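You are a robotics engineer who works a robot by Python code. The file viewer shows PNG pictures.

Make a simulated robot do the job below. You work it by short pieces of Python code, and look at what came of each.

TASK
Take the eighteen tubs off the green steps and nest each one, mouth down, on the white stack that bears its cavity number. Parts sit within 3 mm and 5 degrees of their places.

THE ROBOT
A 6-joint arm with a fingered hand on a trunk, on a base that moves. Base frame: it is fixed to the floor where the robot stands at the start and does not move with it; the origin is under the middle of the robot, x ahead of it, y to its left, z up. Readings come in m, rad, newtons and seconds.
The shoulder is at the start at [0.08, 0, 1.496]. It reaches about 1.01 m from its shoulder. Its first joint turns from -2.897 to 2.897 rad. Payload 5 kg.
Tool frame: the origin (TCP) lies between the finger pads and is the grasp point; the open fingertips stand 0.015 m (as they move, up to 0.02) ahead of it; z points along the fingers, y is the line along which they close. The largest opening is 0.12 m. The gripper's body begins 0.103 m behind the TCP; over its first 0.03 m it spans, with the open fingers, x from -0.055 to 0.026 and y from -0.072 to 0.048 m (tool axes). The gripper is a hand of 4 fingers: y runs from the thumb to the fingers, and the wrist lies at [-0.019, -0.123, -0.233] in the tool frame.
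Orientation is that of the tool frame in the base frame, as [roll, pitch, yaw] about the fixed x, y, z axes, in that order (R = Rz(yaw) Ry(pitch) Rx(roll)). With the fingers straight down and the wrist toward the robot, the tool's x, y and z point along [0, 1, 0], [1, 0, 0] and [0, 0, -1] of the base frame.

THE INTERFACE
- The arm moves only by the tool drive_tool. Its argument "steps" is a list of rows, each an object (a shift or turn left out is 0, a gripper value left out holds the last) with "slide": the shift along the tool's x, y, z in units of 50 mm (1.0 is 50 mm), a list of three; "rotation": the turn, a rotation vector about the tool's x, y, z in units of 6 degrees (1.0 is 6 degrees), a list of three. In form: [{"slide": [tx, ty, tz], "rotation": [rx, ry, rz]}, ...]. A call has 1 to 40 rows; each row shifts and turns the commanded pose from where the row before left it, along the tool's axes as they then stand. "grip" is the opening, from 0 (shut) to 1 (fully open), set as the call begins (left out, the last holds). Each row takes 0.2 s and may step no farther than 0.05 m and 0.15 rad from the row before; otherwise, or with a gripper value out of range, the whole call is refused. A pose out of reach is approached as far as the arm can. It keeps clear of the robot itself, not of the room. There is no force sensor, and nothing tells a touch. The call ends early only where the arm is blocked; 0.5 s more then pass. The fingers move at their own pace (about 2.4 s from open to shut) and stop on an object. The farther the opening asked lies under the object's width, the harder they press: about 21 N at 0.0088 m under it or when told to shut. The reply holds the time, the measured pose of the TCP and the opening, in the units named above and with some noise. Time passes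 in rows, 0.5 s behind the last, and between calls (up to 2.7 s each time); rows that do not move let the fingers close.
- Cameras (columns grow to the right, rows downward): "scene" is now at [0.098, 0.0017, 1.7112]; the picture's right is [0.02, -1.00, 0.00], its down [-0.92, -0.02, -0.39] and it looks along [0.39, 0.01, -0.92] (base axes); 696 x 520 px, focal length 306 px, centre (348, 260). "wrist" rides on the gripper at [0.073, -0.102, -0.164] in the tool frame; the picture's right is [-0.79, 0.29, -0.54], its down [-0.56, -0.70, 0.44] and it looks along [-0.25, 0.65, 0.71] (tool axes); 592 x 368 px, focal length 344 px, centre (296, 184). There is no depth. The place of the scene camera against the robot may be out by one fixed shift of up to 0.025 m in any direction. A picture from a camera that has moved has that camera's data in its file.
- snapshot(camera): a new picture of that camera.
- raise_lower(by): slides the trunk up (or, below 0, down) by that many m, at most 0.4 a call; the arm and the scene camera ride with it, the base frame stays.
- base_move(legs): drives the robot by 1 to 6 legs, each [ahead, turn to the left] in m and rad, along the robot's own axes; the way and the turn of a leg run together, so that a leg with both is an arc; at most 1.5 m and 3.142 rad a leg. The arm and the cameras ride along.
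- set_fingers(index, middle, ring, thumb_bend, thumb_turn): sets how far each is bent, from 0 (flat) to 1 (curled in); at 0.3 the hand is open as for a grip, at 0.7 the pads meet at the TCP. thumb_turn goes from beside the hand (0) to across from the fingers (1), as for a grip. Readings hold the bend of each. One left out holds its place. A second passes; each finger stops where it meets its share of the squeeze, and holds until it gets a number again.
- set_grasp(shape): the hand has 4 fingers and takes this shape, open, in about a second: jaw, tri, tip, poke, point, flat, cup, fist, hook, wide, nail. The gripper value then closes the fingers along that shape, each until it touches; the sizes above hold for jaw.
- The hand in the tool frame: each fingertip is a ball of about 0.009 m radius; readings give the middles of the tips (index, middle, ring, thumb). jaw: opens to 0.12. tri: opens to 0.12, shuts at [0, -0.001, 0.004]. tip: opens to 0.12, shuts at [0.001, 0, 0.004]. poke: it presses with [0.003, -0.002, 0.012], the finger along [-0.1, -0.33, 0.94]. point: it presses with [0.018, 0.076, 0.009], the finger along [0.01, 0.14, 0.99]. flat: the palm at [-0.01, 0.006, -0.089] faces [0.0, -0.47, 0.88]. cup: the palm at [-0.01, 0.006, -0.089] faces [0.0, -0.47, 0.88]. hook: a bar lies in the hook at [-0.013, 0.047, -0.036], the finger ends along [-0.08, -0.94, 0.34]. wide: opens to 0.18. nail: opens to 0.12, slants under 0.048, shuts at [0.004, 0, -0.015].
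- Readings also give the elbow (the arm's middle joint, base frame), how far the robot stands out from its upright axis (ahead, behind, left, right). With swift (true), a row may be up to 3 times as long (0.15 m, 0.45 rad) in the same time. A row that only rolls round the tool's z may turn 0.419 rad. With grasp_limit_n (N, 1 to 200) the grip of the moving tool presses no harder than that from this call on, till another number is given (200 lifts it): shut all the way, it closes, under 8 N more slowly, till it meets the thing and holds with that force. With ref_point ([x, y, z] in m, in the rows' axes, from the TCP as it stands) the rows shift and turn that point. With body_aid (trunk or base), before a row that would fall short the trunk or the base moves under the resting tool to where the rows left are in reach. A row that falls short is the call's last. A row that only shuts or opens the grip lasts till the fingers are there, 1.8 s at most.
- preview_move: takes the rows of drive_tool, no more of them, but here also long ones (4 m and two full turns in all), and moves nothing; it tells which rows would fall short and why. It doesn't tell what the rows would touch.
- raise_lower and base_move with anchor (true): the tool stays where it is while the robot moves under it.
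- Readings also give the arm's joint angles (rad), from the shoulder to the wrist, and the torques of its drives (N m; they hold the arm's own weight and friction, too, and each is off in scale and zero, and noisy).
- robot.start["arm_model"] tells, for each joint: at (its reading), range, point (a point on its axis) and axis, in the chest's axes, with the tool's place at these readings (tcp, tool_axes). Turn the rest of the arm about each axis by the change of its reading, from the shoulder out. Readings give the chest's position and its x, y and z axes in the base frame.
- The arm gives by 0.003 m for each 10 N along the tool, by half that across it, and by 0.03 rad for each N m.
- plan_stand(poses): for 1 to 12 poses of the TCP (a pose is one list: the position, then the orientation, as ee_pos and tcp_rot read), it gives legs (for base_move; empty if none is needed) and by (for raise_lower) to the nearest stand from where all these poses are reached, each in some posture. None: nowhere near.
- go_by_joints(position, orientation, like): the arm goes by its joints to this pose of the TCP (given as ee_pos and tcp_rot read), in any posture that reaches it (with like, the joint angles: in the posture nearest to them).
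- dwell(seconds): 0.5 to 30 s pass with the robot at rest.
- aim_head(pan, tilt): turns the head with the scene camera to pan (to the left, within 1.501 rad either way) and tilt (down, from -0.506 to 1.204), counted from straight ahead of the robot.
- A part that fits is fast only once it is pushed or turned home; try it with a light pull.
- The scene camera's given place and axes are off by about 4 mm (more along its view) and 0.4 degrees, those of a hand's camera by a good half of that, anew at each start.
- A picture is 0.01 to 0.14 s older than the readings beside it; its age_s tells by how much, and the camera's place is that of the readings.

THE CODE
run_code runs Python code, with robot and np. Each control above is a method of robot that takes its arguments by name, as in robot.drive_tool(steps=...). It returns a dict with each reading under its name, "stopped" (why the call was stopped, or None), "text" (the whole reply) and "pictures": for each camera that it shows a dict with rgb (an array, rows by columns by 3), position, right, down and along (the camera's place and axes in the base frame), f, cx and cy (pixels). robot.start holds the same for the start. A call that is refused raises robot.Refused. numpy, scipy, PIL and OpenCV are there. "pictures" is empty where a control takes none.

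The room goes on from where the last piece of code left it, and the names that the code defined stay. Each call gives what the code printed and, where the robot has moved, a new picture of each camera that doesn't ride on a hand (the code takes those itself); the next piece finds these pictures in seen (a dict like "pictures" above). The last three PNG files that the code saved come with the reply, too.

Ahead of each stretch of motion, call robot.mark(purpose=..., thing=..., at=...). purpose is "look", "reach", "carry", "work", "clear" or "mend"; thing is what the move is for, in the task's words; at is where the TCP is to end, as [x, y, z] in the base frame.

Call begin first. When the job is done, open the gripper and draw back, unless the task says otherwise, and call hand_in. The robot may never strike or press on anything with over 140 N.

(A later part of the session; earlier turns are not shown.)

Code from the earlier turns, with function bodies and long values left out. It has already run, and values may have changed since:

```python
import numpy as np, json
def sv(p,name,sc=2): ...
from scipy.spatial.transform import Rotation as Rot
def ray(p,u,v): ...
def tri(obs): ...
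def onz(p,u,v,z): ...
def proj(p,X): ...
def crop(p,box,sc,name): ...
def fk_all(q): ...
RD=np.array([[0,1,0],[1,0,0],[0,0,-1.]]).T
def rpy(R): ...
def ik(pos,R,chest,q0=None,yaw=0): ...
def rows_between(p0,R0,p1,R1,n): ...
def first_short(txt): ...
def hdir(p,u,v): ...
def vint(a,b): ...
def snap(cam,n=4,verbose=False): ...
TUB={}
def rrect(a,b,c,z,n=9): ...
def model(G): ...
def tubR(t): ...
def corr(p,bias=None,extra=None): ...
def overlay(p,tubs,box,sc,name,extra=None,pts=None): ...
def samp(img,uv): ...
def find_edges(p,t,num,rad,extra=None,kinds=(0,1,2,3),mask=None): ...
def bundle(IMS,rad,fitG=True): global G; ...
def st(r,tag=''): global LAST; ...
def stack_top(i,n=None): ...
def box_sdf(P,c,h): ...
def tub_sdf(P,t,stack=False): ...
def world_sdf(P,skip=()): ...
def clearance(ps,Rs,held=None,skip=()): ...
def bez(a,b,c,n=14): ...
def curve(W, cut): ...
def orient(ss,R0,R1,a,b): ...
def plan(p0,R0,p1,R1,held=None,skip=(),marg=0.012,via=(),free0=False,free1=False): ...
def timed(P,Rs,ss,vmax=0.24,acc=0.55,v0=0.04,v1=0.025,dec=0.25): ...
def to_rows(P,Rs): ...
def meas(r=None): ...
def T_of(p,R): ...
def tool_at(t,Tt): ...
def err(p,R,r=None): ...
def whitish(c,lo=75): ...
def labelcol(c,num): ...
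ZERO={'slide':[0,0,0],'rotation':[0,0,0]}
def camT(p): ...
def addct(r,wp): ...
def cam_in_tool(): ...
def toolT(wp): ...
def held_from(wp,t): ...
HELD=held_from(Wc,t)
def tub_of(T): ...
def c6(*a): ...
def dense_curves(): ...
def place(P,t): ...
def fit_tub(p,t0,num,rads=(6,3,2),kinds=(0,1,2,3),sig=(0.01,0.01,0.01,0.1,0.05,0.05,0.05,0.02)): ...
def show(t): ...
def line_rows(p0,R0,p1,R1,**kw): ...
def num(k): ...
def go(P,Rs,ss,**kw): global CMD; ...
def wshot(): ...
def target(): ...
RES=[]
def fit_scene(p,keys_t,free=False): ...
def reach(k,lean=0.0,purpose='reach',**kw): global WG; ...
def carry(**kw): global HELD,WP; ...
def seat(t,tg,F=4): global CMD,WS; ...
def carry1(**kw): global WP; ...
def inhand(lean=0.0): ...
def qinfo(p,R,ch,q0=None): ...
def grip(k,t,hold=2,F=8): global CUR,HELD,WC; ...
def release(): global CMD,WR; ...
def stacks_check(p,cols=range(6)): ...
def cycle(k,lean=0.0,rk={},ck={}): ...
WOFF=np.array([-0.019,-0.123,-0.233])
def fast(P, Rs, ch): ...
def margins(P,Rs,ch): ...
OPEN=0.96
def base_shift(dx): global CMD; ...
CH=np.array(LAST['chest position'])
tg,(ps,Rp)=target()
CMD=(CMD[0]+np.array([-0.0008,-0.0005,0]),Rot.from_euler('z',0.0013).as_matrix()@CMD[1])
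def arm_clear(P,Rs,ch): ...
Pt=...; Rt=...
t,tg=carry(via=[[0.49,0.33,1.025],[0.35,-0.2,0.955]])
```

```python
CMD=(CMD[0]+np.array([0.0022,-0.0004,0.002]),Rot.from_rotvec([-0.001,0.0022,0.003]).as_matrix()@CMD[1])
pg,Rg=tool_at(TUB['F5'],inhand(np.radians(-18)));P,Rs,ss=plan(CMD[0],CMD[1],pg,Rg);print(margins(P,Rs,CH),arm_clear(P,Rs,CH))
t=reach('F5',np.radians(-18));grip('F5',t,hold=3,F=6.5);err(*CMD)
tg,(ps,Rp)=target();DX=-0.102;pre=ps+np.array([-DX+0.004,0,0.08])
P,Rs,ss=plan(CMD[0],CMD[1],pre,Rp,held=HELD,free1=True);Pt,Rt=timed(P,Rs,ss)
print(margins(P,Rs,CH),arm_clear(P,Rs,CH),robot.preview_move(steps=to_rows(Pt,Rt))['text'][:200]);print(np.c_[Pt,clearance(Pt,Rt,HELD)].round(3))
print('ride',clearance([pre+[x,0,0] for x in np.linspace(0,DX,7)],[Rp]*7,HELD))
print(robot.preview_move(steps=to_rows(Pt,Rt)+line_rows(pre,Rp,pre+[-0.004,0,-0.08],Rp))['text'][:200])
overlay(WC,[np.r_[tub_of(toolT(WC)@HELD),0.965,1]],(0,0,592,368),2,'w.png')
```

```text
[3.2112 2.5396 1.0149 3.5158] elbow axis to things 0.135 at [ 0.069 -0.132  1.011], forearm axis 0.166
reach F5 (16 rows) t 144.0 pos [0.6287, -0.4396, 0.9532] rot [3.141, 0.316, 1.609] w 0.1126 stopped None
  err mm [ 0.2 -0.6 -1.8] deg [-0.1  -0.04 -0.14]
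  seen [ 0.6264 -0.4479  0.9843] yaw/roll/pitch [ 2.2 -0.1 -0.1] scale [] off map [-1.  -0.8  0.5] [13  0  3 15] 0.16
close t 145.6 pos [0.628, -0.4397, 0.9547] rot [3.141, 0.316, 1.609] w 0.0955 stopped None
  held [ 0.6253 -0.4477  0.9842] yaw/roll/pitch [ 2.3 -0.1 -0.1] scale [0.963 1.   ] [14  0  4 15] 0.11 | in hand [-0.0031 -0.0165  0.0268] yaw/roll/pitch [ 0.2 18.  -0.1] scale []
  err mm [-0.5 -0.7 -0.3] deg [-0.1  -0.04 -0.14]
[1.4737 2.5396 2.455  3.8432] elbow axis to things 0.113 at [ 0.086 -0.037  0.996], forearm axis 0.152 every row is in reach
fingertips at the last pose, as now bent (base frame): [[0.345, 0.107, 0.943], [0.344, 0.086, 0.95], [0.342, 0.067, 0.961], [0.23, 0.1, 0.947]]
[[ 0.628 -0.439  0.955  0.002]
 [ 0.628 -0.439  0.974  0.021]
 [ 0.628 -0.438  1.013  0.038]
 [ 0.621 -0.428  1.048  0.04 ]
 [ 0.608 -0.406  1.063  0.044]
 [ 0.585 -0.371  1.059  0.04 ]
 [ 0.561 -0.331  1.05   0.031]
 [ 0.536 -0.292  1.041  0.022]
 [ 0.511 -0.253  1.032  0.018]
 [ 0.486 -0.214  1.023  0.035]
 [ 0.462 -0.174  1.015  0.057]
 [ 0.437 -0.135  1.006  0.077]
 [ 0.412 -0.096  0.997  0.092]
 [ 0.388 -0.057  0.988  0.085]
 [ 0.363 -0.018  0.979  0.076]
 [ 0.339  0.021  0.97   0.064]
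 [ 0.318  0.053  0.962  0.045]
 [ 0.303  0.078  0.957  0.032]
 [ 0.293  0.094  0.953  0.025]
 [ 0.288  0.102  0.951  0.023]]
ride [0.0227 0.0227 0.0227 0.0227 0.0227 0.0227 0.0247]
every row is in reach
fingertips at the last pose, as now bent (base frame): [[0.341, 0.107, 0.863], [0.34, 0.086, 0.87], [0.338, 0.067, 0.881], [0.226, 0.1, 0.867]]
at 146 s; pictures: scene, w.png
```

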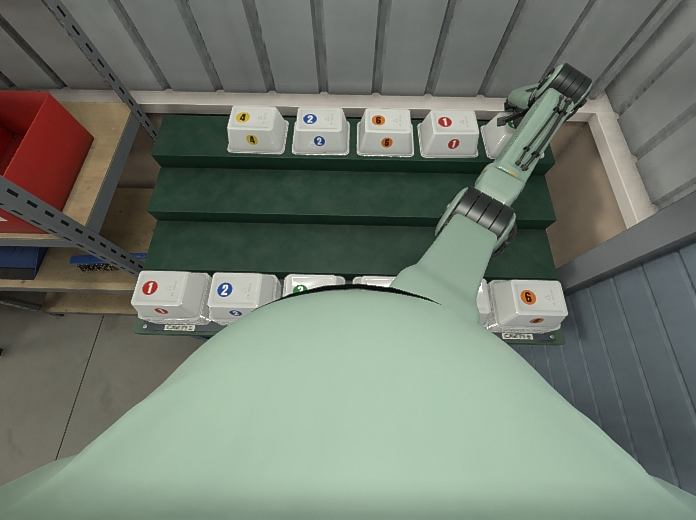

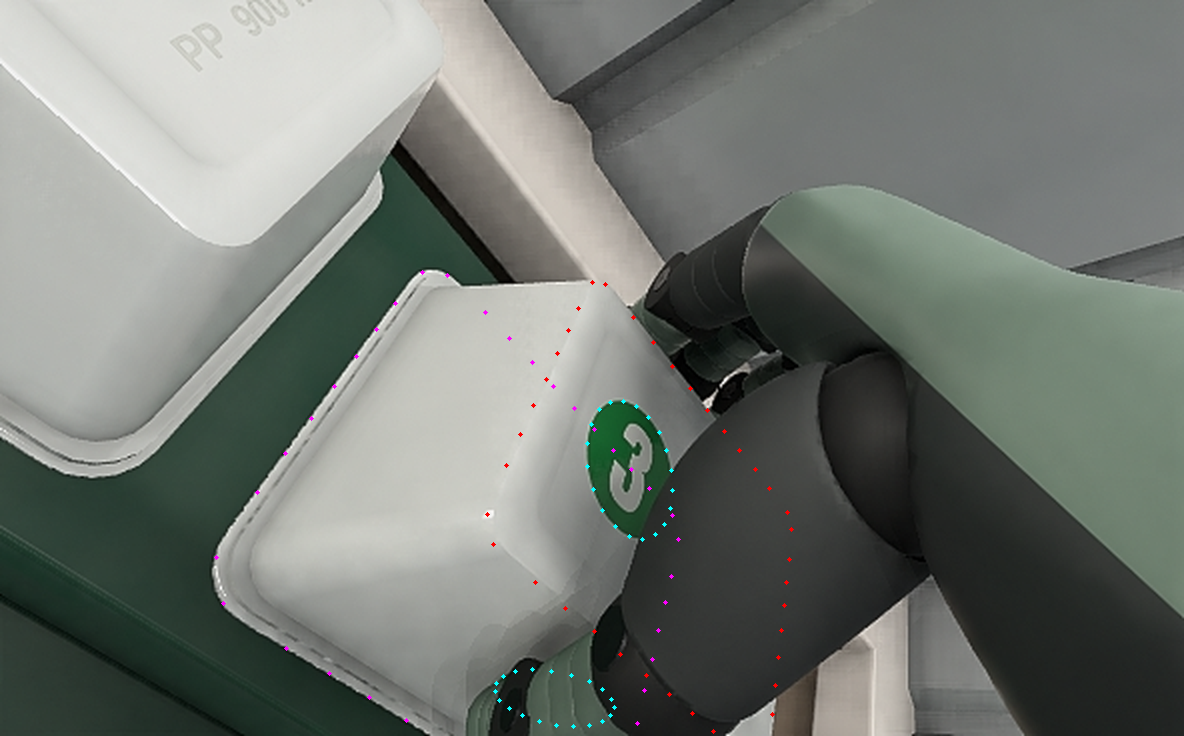

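```python
r,n=go(P,Rs,ss);st(r,'carry F5 pre');err(*CMD);assert r['stopped'] is None and 0.084<r['grip_width']<0.101
x0=r['robot x, y, heading'][0];C0=(CMD[0].copy(),CMD[1].copy());pm0=meas()
w1=base_shift(DX);print(LAST['chest axes'],LAST['grip_width'])
CMD=(C0[0]+[LAST['robot x, y, heading'][0]-x0,0,0],C0[1]);err(*CMD)
tp=tub_of(toolT(w1)@HELD);t,n,m=fit_tub(w1,np.r_[tp,0.95,1],3,sig=(.01,.01,.003,.1,.03,.03,.03,.002));print(show(t),n,m,'| in hand',show(tub_of(T_of([0,0,0],RD)@held_from(w1,t))))
overlay(w1,[t],(0,0,592,368),2,'w.png')
```

```text
carry F5 pre t 149.8 pos [0.289, 0.1017, 0.9505] rot [-3.139, 0.317, 1.57] w 0.0956 stopped None
  err mm [ 1.3 -0.1 -0.8] deg [-0.2   0.08  0.06]
base -0.102 t 151.6 pos [0.1878, 0.1004, 0.9508] rot [3.141, 0.314, 1.57] w 0.0956 stopped None
  shift [-0.1013  0.001   0.0004] [0.1  0.07 0.01] chest [-0.2385, 0.0016, 1.3765] [-0.2435, 0.0003, 0.0]
  err mm [ 1.4 -2.4 -0.9] deg [-0.13 -0.16  0.1 ]
[[1.0, -0.0017, -0.0007], [0.0017, 1.0, 0.0], [0.0007, 0.0, 1.0]] 0.0956
  err mm [ 5.7 -1.4 -0.5] deg [-0.03 -0.09  0.12]
[0.1835 0.0946 0.9805] yaw/roll/pitch [ 0.6  0.1 -0.1] scale [0.951 1.   ] [15  1  5  6] 0.13 | in hand [-0.003  -0.0164  0.0261] yaw/roll/pitch [ 0.6 18.1 -0.3] scale []
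at 152 s; pictures: scene, w.png
```

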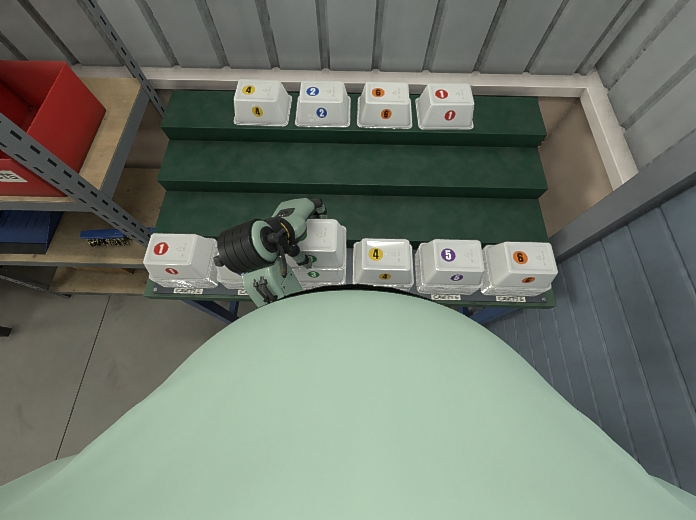

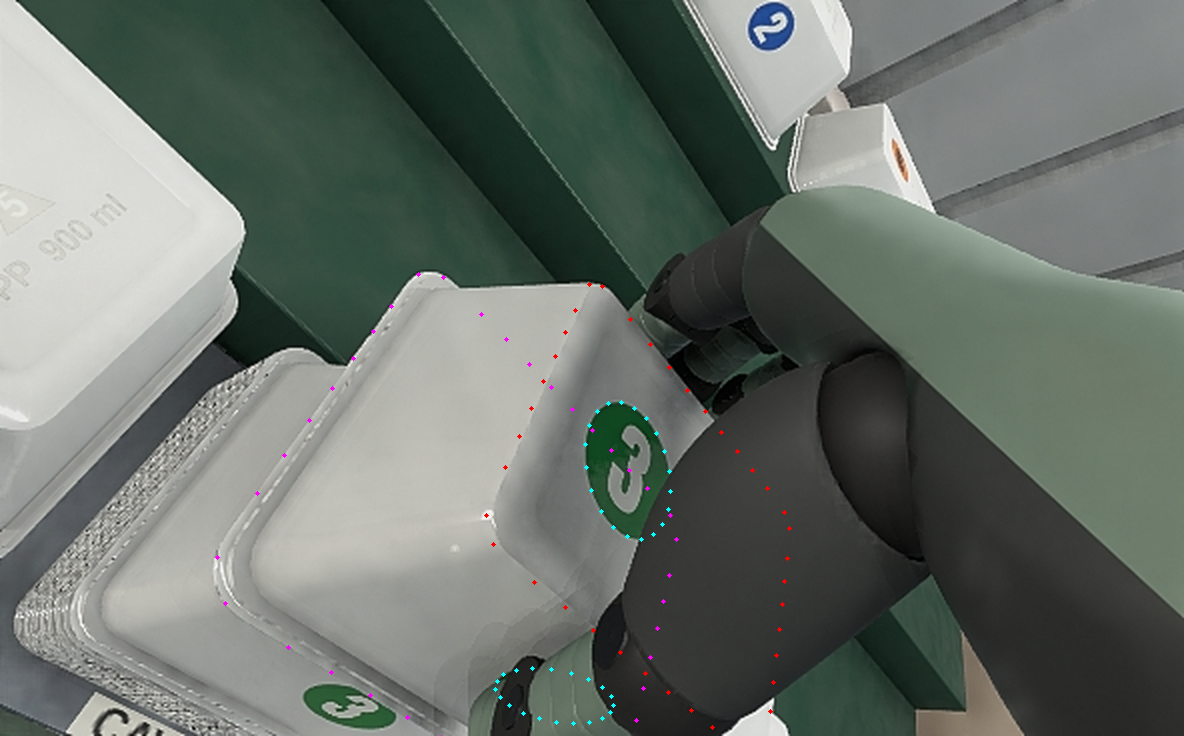

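```python
CMD=(np.array([0.1863,0.1011,0.9509]),C0[1]);HELD=held_from(w1,t);CH=np.array([-0.2395,0.001,1.3764])
tg,(ps,Rp)=target();print(ps,CMD[0])
P,ss=curve([CMD[0],ps+[0,0,0.055],ps],[(0.02,0.02)]);Rs=orient(ss,CMD[1],Rp,0,0.04);print(clearance(P,Rs,HELD)[::3])
r,n=go(P,Rs,ss);st(r,'down');err(*CMD)
WP=wshot();tp=tub_of(toolT(WP)@HELD);t,n,m=fit_tub(WP,np.r_[tp,0.97,1],3,sig=(.01,.01,.003,.1,.03,.03,.03,.002));d=t[:3]-tg[:3];print('in nest',show(t),(d*1000).round(1),n,m)
assert r['stopped'] is None and np.abs(d[:2]).max()<0.004 and -0.008<d[2]<0.006
release();print(LAST['chest position'],LAST['chest axes'])
overlay(WR,[RES[-1][3]],(0,0,592,368),2,'w.png')
```

```text
[0.1817 0.1019 0.8721] [0.1863 0.1011 0.9509]
[0.0231 0.0139 0.0117 0.0095 0.0066 0.0035 0.0001]
down t 153.0 pos [0.1825, 0.1018, 0.8724] rot [-3.14, 0.317, 1.562] w 0.0921 stopped None
  err mm [ 0.8 -0.1  0.3] deg [-0.11  0.    0.12]
in nest [0.1776 0.0955 0.9013] yaw/roll/pitch [0.  0.1 0.3] scale [0.976 1.   ] [-1.   1.1 -0.6] [15  0  3 11] 0.1
open t 154.3 pos [0.1826, 0.1018, 0.8723] rot [-3.14, 0.317, 1.561] w 0.1127 stopped None
  seated [0.1778 0.0953 0.8976] yaw/roll/pitch [ 0.1 -0.1  0.1] scale [1.003 1.   ] off nest [-0.8  0.9  0.7] [15  3  5  5] 0.17
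[-0.2403, -0.0004, 1.377] [[1.0, -0.0018, 0.0], [0.0018, 1.0, 0.0], [0.0, 0.0, 1.0]]
at 154 s; pictures: scene, w.png
```

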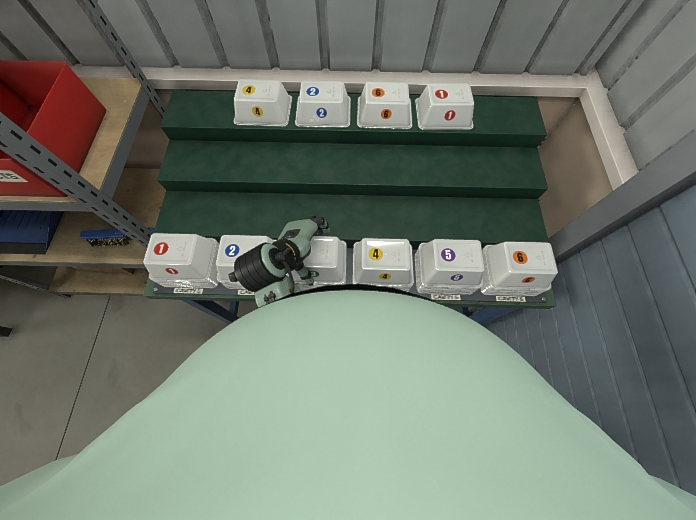

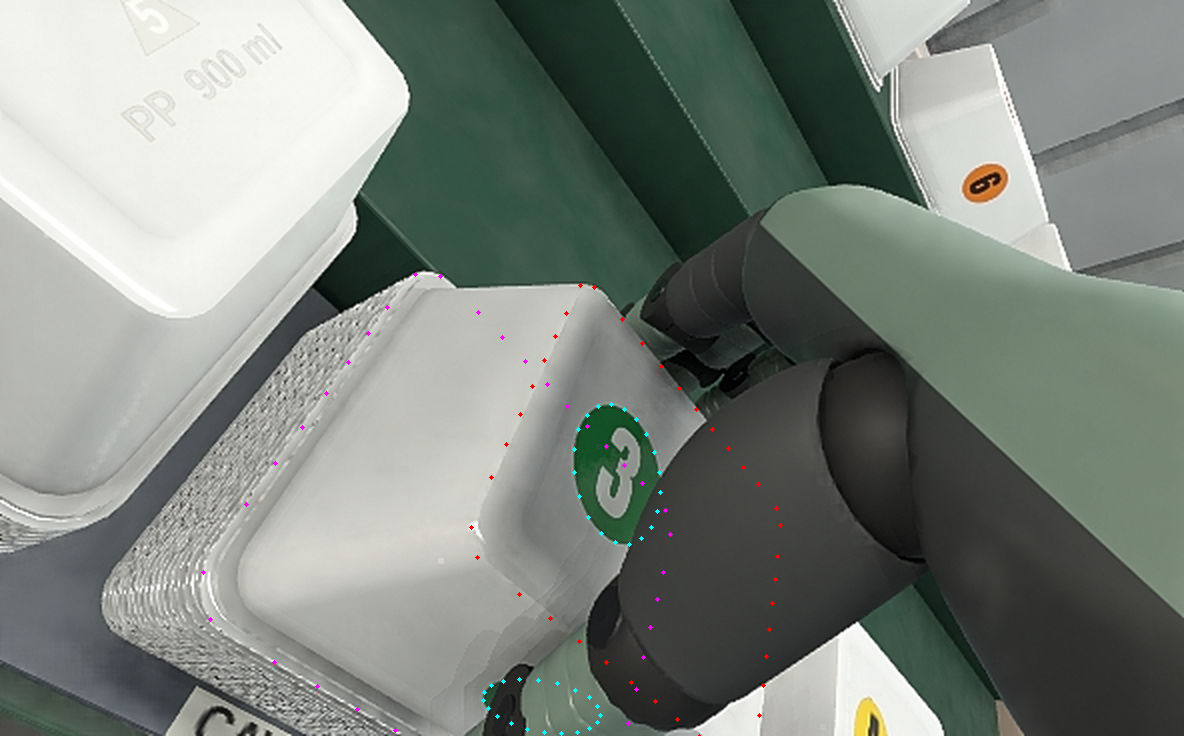

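```python
CMD=(CMD[0]+np.array([0.0005,0,0.0002]),Rot.from_rotvec([-0.0012,0.0,0.0015]).as_matrix()@CMD[1])
_go=go
def go(P,Rs,ss,**kw):
    q2,q4,q6,el,d=fast(P,Rs,CH);c=world_sdf(el+CH).min();print('   margins',margins(P,Rs,CH).round(1),'elbow',round(c,3));assert c>0.1
    return _go(P,Rs,ss,**kw)
def cycle(k,lean=0.0,rk={},ck={}):
    t=reach(k,np.radians(lean),**rk);grip(k,t,hold=3,F=6.5);err(*CMD);carry1(**ck);release();print()
cycle('F2')
overlay(WR,[RES[-1][3]],(0,0,592,368),2,'w.png')
```

```text
margins [2.3 3.6 3.1 1.1] elbow 0.155
reach F2 (16 rows) t 158.0 pos [0.6283, 0.0971, 0.9558] rot [3.139, 0.007, 1.584] w 0.1127 stopped None
  err mm [-0.4 -0.2 -1.9] deg [-0.4  -0.15  0.26]
  seen [0.6275 0.0937 0.9843] yaw/roll/pitch [ 0.5 -0.   0.1] scale [] off map [0.3 0.5 0.6] [20  7  5 14] 0.13
close t 159.4 pos [0.628, 0.0971, 0.9559] rot [3.139, 0.006, 1.585] w 0.0965 stopped None
  held [0.6258 0.0938 0.9844] yaw/roll/pitch [-0.6 -0.1  0.1] scale [0.972 1.   ] [20  5  5 15] 0.11 | in hand [-0.0017 -0.0042  0.0273] yaw/roll/pitch [-1.3  0.2  0.3] scale []
  err mm [-0.7 -0.2 -1.8] deg [-0.34 -0.15  0.32]
   margins [3.5 3.6 2.1 4.6] elbow 0.159
carry F2 (17 rows) t 163.3 pos [0.1802, 0.278, 0.8742] rot [3.133, 0.005, 1.591] w 0.092 stopped None
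  err mm [-0.2  0.1 -0.4] deg [-0.08 -0.16 -0.2 ]
   torques [-0.64, 10.17, -1.24, 9.11, -0.56, 0.73, 0.09]
  in nest [0.178  0.2743 0.9003] yaw/roll/pitch [ 0.1 -0.  -0.1] scale [0.971 1.001] off target [-0.6  0.5 -1.6] [20  6  5 11] 0.14 | in hand [-0.0017 -0.0039  0.027 ] yaw/roll/pitch [-1.1  0.3  0.4] scale []
open t 164.6 pos [0.1793, 0.2781, 0.8744] rot [3.133, 0.005, 1.593] w 0.1136 stopped None
  seated [0.1793 0.2754 0.8965] yaw/roll/pitch [ 0.1  0.1 -0.1] scale [0.997 1.   ] off nest [ 0.7  1.6 -0.4] [20  8  6  9] 0.09
at 165 s; pictures: scene, w.png
```

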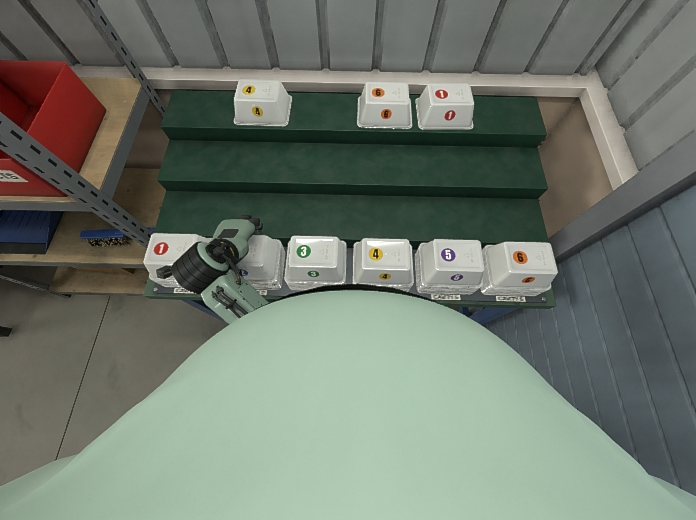

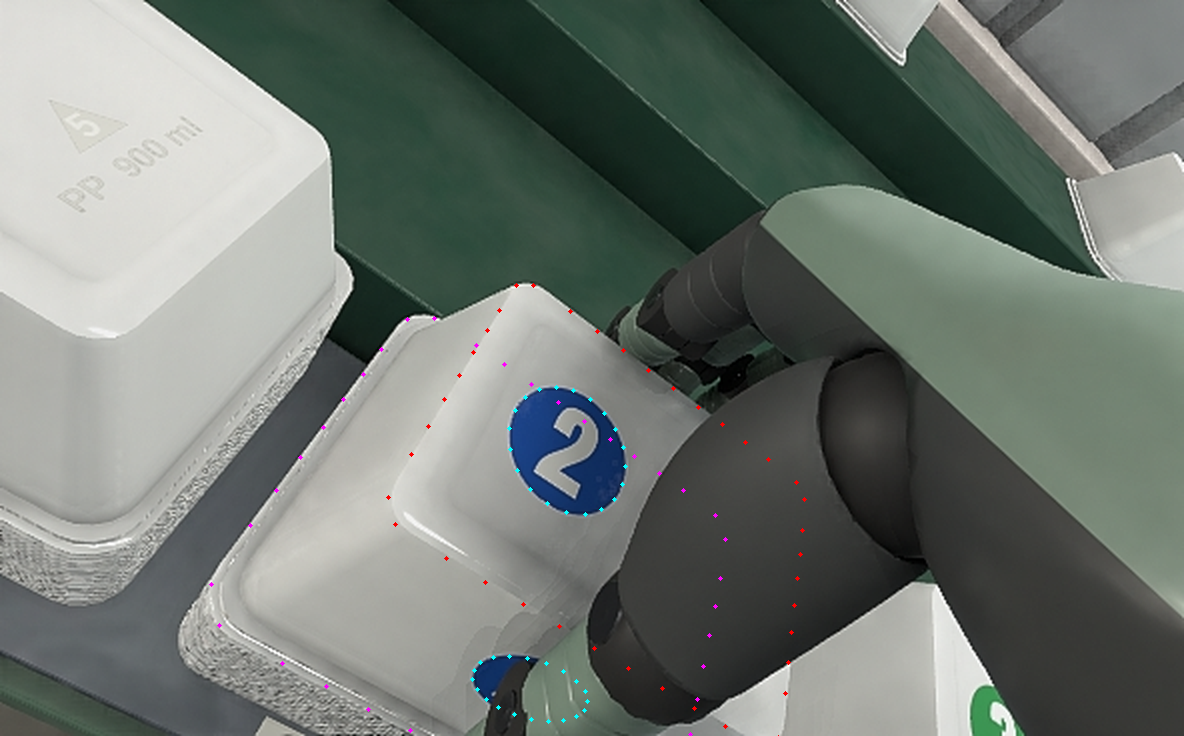

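```python
cycle('F1',15)
overlay(WR,[RES[-1][3]],(0,0,592,368),2,'w.png')
```

```text
margins [4.2 1.9 3.5 4.6] elbow 0.165
reach F1 (16 rows) t 168.3 pos [0.6298, 0.276, 0.9595] rot [-3.141, -0.26, 1.555] w 0.113 stopped None
  err mm [ 0.9 -0.3 -0.5] deg [-0.1   0.03  0.21]
  seen [0.6273 0.2728 0.984 ] yaw/roll/pitch [-1.1  0.   0.2] scale [] off map [-0.   0.5  0.4] [20  7  8 12] 0.11
close t 169.9 pos [0.6296, 0.2762, 0.9599] rot [3.14, -0.26, 1.556] w 0.0961 stopped None
  held [0.6282 0.2727 0.984 ] yaw/roll/pitch [-2.6  0.1  0.2] scale [0.964 1.   ] [20  7  8 13] 0.13 | in hand [-0.0002  0.0026  0.0245] yaw/roll/pitch [ -1.7 -14.9  -0.2] scale []
  err mm [ 0.7 -0.1 -0.1] deg [-0.1  -0.09  0.23]
   margins [1.8 1.9 2.6 1.2] elbow 0.154
carry F1 (18 rows) t 174.0 pos [0.1792, -0.0811, 0.878] rot [3.131, -0.26, 1.607] w 0.093 stopped None
  err mm [0.4 0.3 0.4] deg [ 0.01 -0.34  0.2 ]
   torques [-1.22, 5.18, -1.65, 10.05, 0.77, 0.7, -0.09]
  in nest [ 0.1772 -0.0861  0.8999] yaw/roll/pitch [-0.  -0.1 -0.2] scale [0.972 1.   ] off target [-1.4 -0.9 -2. ] [20  5 10  9] 0.13 | in hand [-0.001   0.0018  0.0232] yaw/roll/pitch [ -1.9 -15.1  -0.2] scale []
open t 175.4 pos [0.179, -0.081, 0.8775] rot [3.133, -0.26, 1.605] w 0.1159 stopped None
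  seated [ 0.1774 -0.0858  0.8958] yaw/roll/pitch [-0.1  0.1 -0. ] scale [0.998 1.   ] off nest [-1.2 -0.6 -1.1] [20  7  7  9] 0.13
at 175 s; pictures: scene, w.png
```

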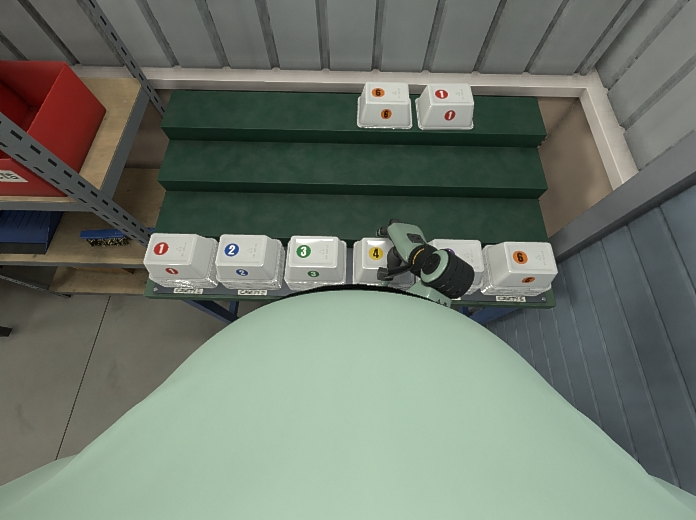

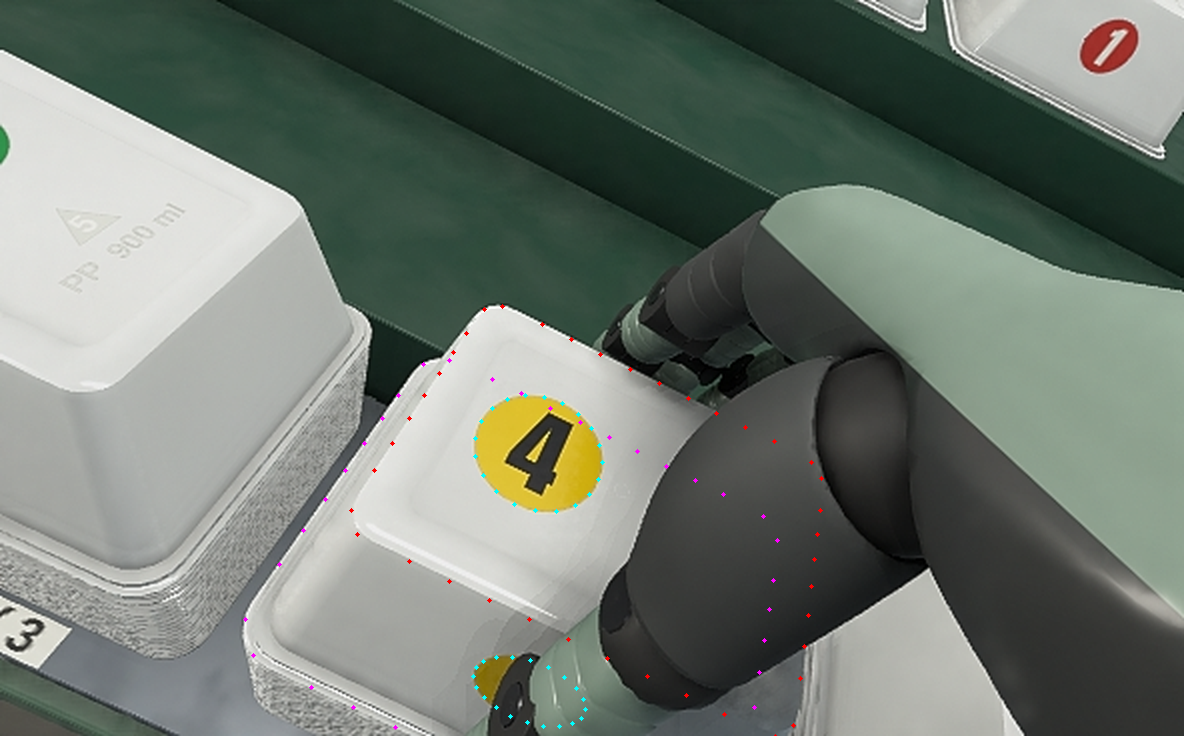

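```python
cycle('F3');cycle('F4',-10)
overlay(WR,[RES[-1][3]],(0,0,592,368),2,'w.png')
```

```text
margins [2.6 3.4 3.6 1.2] elbow 0.156
reach F3 (16 rows) t 179.1 pos [0.6283, -0.0842, 0.9577] rot [3.14, -0.001, 1.568] w 0.1125 stopped None
  err mm [-0.4  0.1 -0.1] deg [ 0.06 -0.09  0.21]
  seen [ 0.6269 -0.0883  0.9849] yaw/roll/pitch [-0.3 -0.1 -0.1] scale [] off map [-0.3 -0.1  1. ] [20  7  6 14] 0.15
close t 180.6 pos [0.6283, -0.084, 0.9576] rot [3.14, -0.001, 1.568] w 0.1048 stopped None
  held [ 0.6227 -0.089   0.9849] yaw/roll/pitch [-1.7 -0.1 -0. ] scale [0.992 1.   ] [20  4  8 14] 0.09 | in hand [-0.0052 -0.0049  0.0274] yaw/roll/pitch [-1.5 -0.2  0.2] scale []
Traceback (most recent call last):
  File "code57", line 2, in <module>
    cycle('F3');cycle('F4',-10)
    ~~~~~^^^^^^
  File "code55", line 8, in cycle
    t=reach(k,np.radians(lean),**rk);grip(k,t,hold=3,F=6.5);err(*CMD);carry1(**ck);release();print()
                                     ~~~~^^^^^^^^^^^^^^^^^^
  File "code37", line 10, in grip
    assert m<0.6 and n[0]>12 and 0.084<r['grip_width']<0.101 and t2[6]<0.98
           ^^^^^^^^^^^^^^^^^^^^^^^^^^^^^^^^^^^^^^^^^^^^^^^^^^^^^^^^^^^^^^^^
AssertionError
at 181 s; pictures: scene
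```

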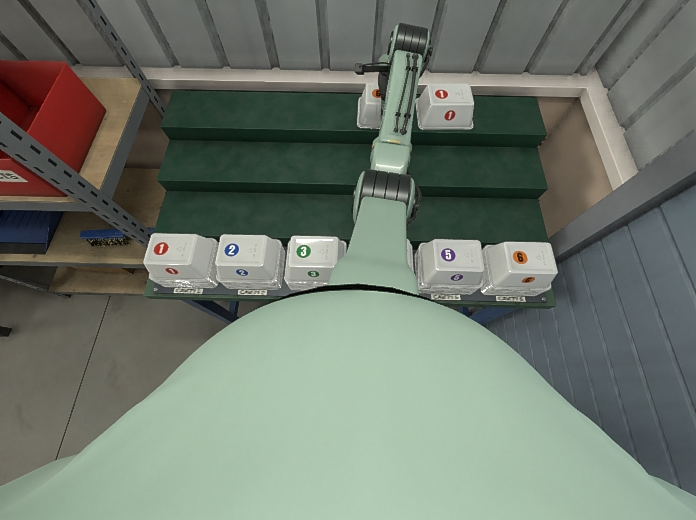

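```python
print(LAST['fingertips'],LAST['bend'])
def firm(k,F=6.5,rows=2):
    global HELD,WC
    r=robot.drive_tool(steps=[ZERO]*rows,grip=0.0,grasp_limit_n=F);st(r,'hold');print('  ',r['fingertips'])
    WC=wshot();t2,n,m=fit_tub(WC,np.r_[tub_of(toolT(WC)@HELD),0.97,1],num(k),sig=(.01,.01,.001,.1,.02,.02,.03,.002))
    HELD=held_from(WC,t2);print('  held',show(t2),n,m,'| in hand',show(tub_of(T_of([0,0,0],RD)@HELD)));return t2
t2=firm('F3');overlay(WC,[t2],(0,0,592,368),2,'w.png')
```

```text
[[0.0066, 0.0609, 0.0053], [-0.0146, 0.0565, 0.005], [-0.0362, 0.056, -0.0001], [0.0004, -0.062, 0.0035]] [0.33, 0.39, 0.39, 0.35, 0.98]
hold t 181.2 pos [0.6285, -0.084, 0.958] rot [3.14, -0.001, 1.566] w 0.1054 stopped None
   [[0.0077, 0.0618, 0.0061], [-0.0148, 0.0559, 0.0053], [-0.0359, 0.0549, 0.0], [0.0005, -0.0591, 0.0053]]
  held [ 0.6244 -0.0889  0.9848] yaw/roll/pitch [-1.8 -0.  -0. ] scale [0.975 1.   ] [20  4  7 14] 0.13 | in hand [-0.0037 -0.0049  0.027 ] yaw/roll/pitch [-1.6 -0.1  0.2] scale []
at 181 s; pictures: scene, w.png
```

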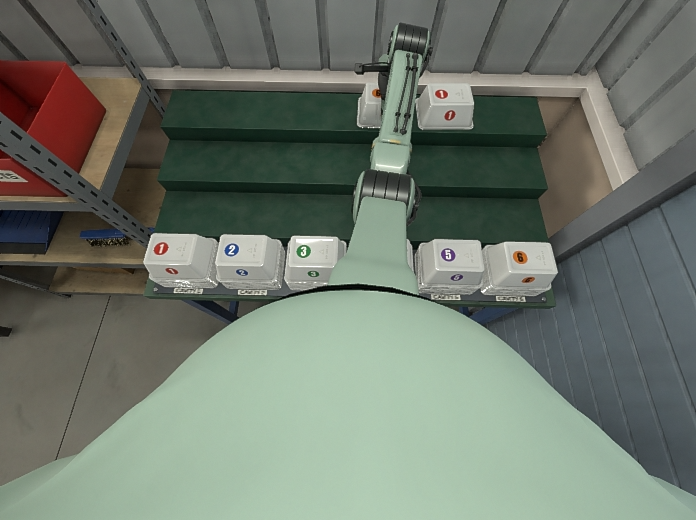

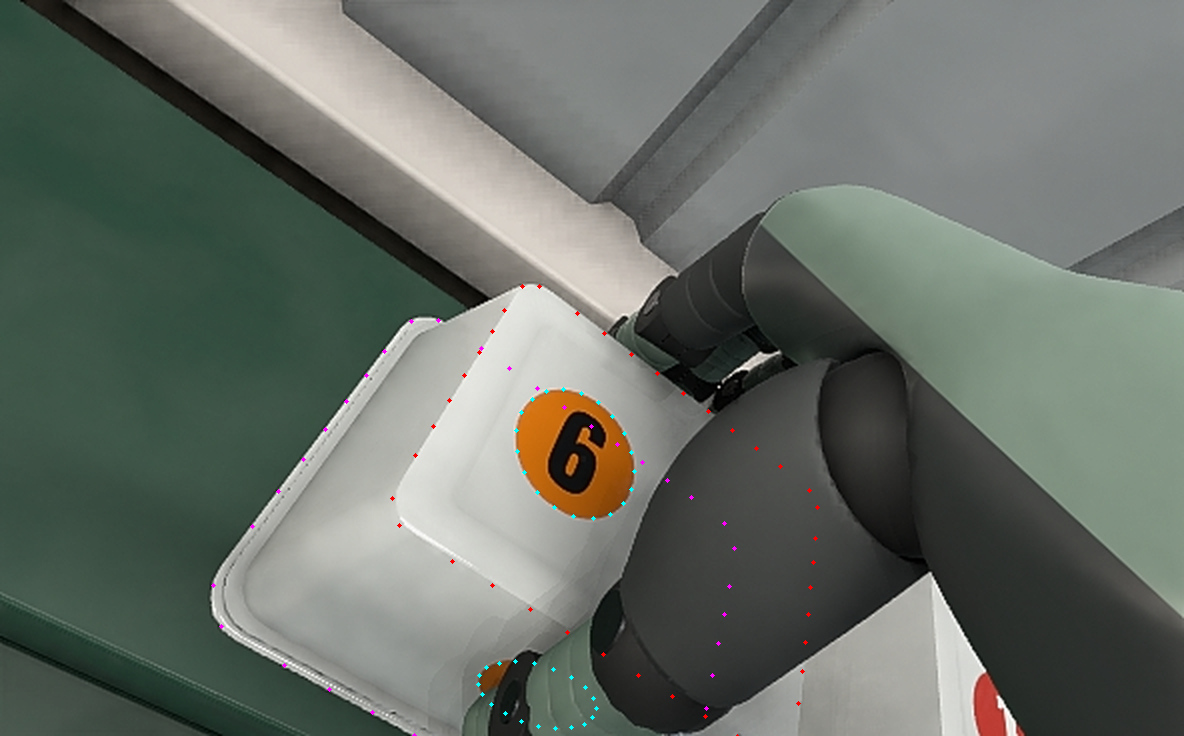

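```python
t2=firm('F3',F=7,rows=3);print(LAST['bend']);crop(WC,(250,100,450,260),8,'w.png')
```

```text
hold t 181.9 pos [0.6284, -0.084, 0.9577] rot [3.138, -0.001, 1.568] w 0.1031 stopped None
   [[0.0075, 0.0608, 0.0058], [-0.0146, 0.0545, 0.0056], [-0.0359, 0.0549, 0.0], [0.0001, -0.0596, 0.0051]]
  held [ 0.6244 -0.089   0.9848] yaw/roll/pitch [-1.8 -0.1 -0.1] scale [0.969 1.   ] [20  6  7 14] 0.12 | in hand [-0.0035 -0.0049  0.0271] yaw/roll/pitch [-1.6 -0.1  0.2] scale []
[0.34, 0.39, 0.4, 0.36, 0.98]
at 182 s; pictures: scene, w.png
```

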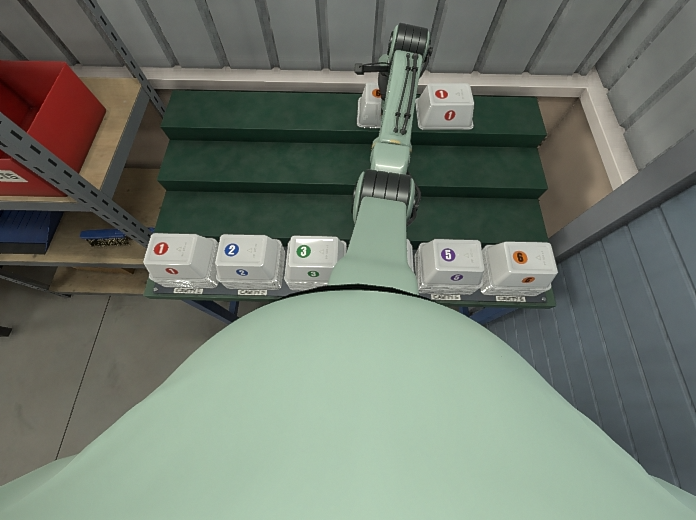

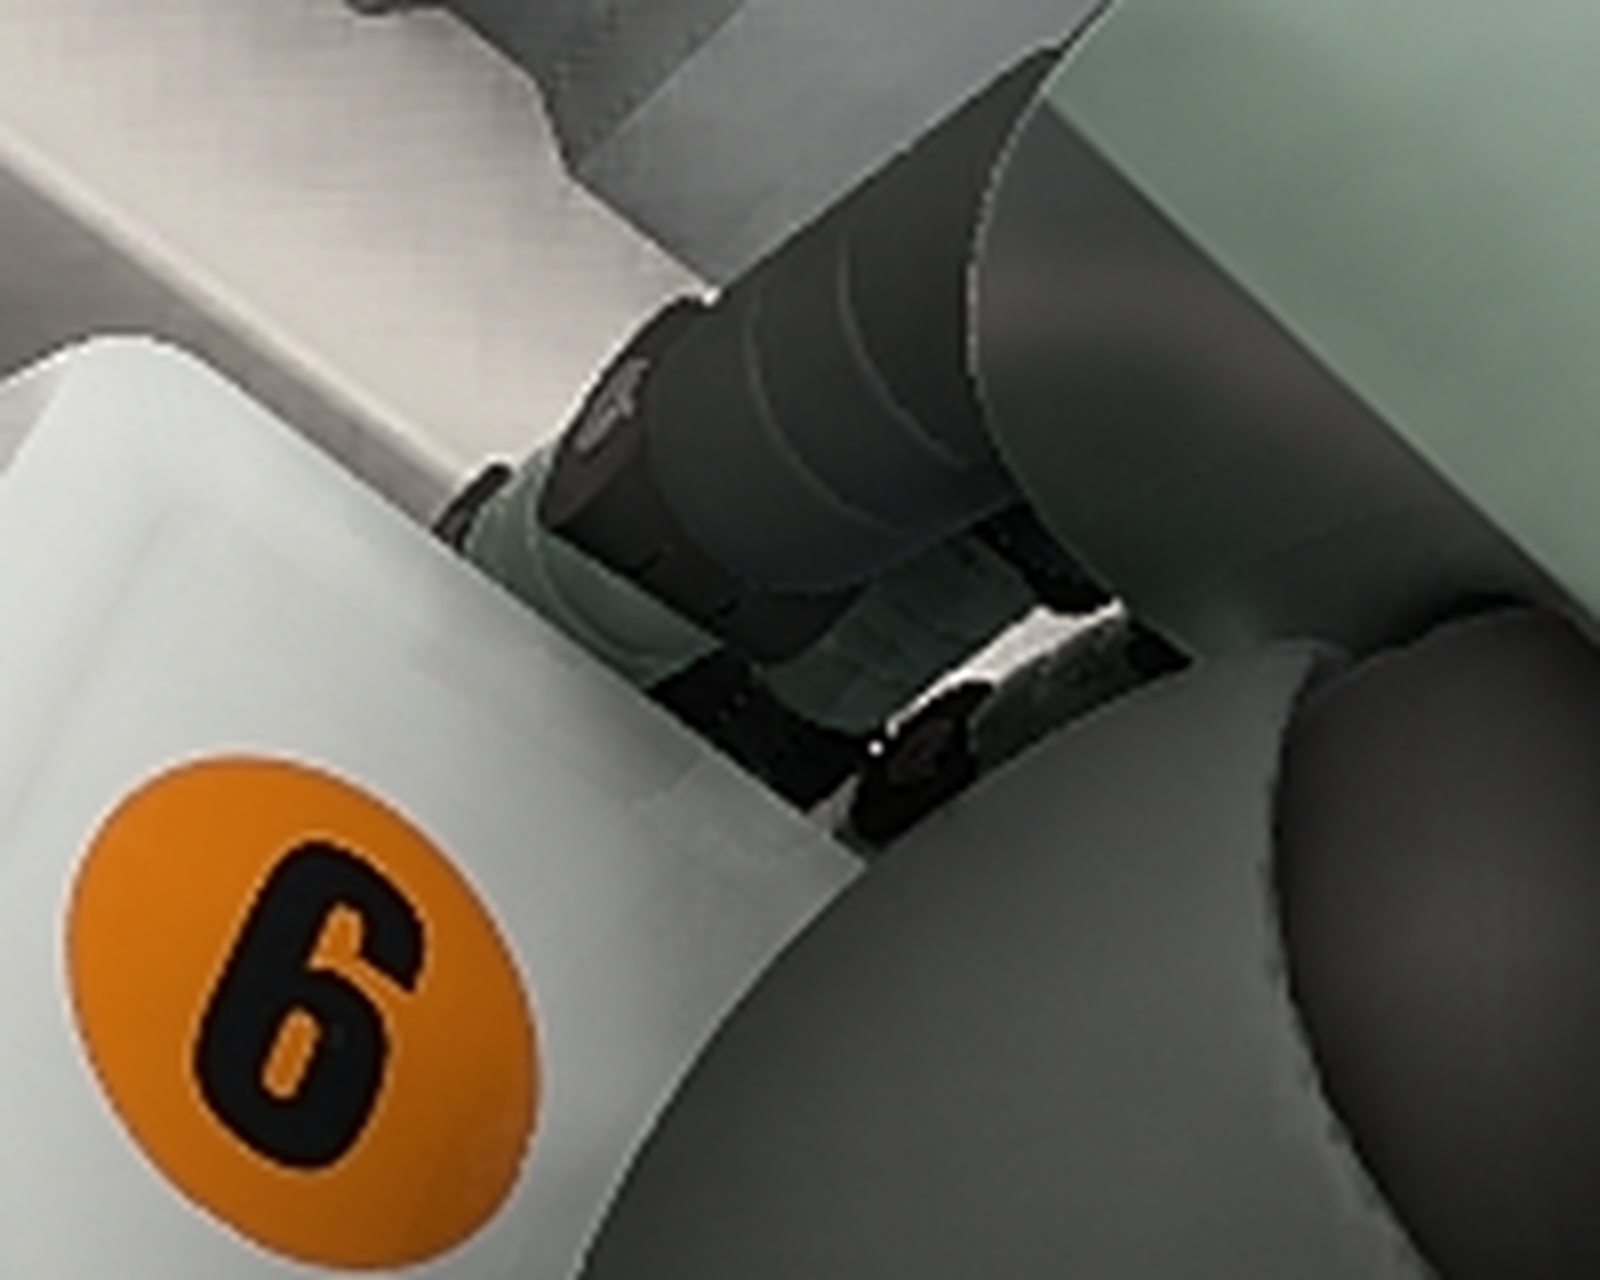

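```python
TUB['F3']=np.r_[t2[:2],0.9838,t2[3]];DEPTH=0.021
pg,Rg=tool_at(TUB['F3'],inhand());pg=pg+[0.0012,0,0]
robot.mark(purpose='mend',thing='tub 6 on the top green step',at=pg.tolist())
r=robot.drive_tool(steps=[ZERO]+to_rows(np.array([CMD[0],pg]),[CMD[1],Rg]),grip=OPEN,grasp_limit_n=8);CMD=(pg,Rg);st(r,'reopen');err(*CMD);print(r['fingertips'],r['bend'])
WG=wshot();t,n,m=fit_tub(WG,TUB['F3'],6,sig=(.01,.01,.002,.1,.02,.02,.02,1e-4));print(show(t),n,m);crop(WG,(150,100,450,368),5,'a.png')
assert r['grip_width']>0.108
grip('F3',t,hold=3,F=6.5);print(LAST['fingertips'],LAST['bend']);crop(WC,(150,100,450,368),5,'w.png')
```

```text
reopen t 183.6 pos [0.6262, -0.084, 0.9629] rot [3.139, -0.003, 1.543] w 0.1136 stopped None
  err mm [-1.   1.   0.1] deg [ 0.17 -0.15  0.17]
[[0.0073, 0.065, 0.0047], [-0.0141, 0.0664, 0.0048], [-0.0363, 0.0672, -0.0004], [-0.0003, -0.0666, 0.0022]] [0.31, 0.32, 0.32, 0.33, 0.98]
[ 0.6265 -0.0897  0.9841] yaw/roll/pitch [-1.6  0.   0. ] scale [0.998 1.   ] [20  7  7 14] 0.11
close t 185.4 pos [0.6266, -0.0842, 0.9632] rot [3.139, -0.001, 1.543] w 0.0954 stopped None
  held [ 0.6252 -0.0895  0.9841] yaw/roll/pitch [-2.8  0.1  0.1] scale [0.969 1.   ] [20  5  6 15] 0.12 | in hand [-0.0023 -0.0045  0.0221] yaw/roll/pitch [-1.3 -0.1  0.2] scale []
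[[0.0069, 0.0558, 0.0051], [-0.0141, 0.0562, 0.0049], [-0.0356, 0.0546, 0.0], [0.0007, -0.0562, 0.0036]] [0.38, 0.39, 0.4, 0.39, 0.98]
at 185 s; pictures: scene, a.png, w.png
```

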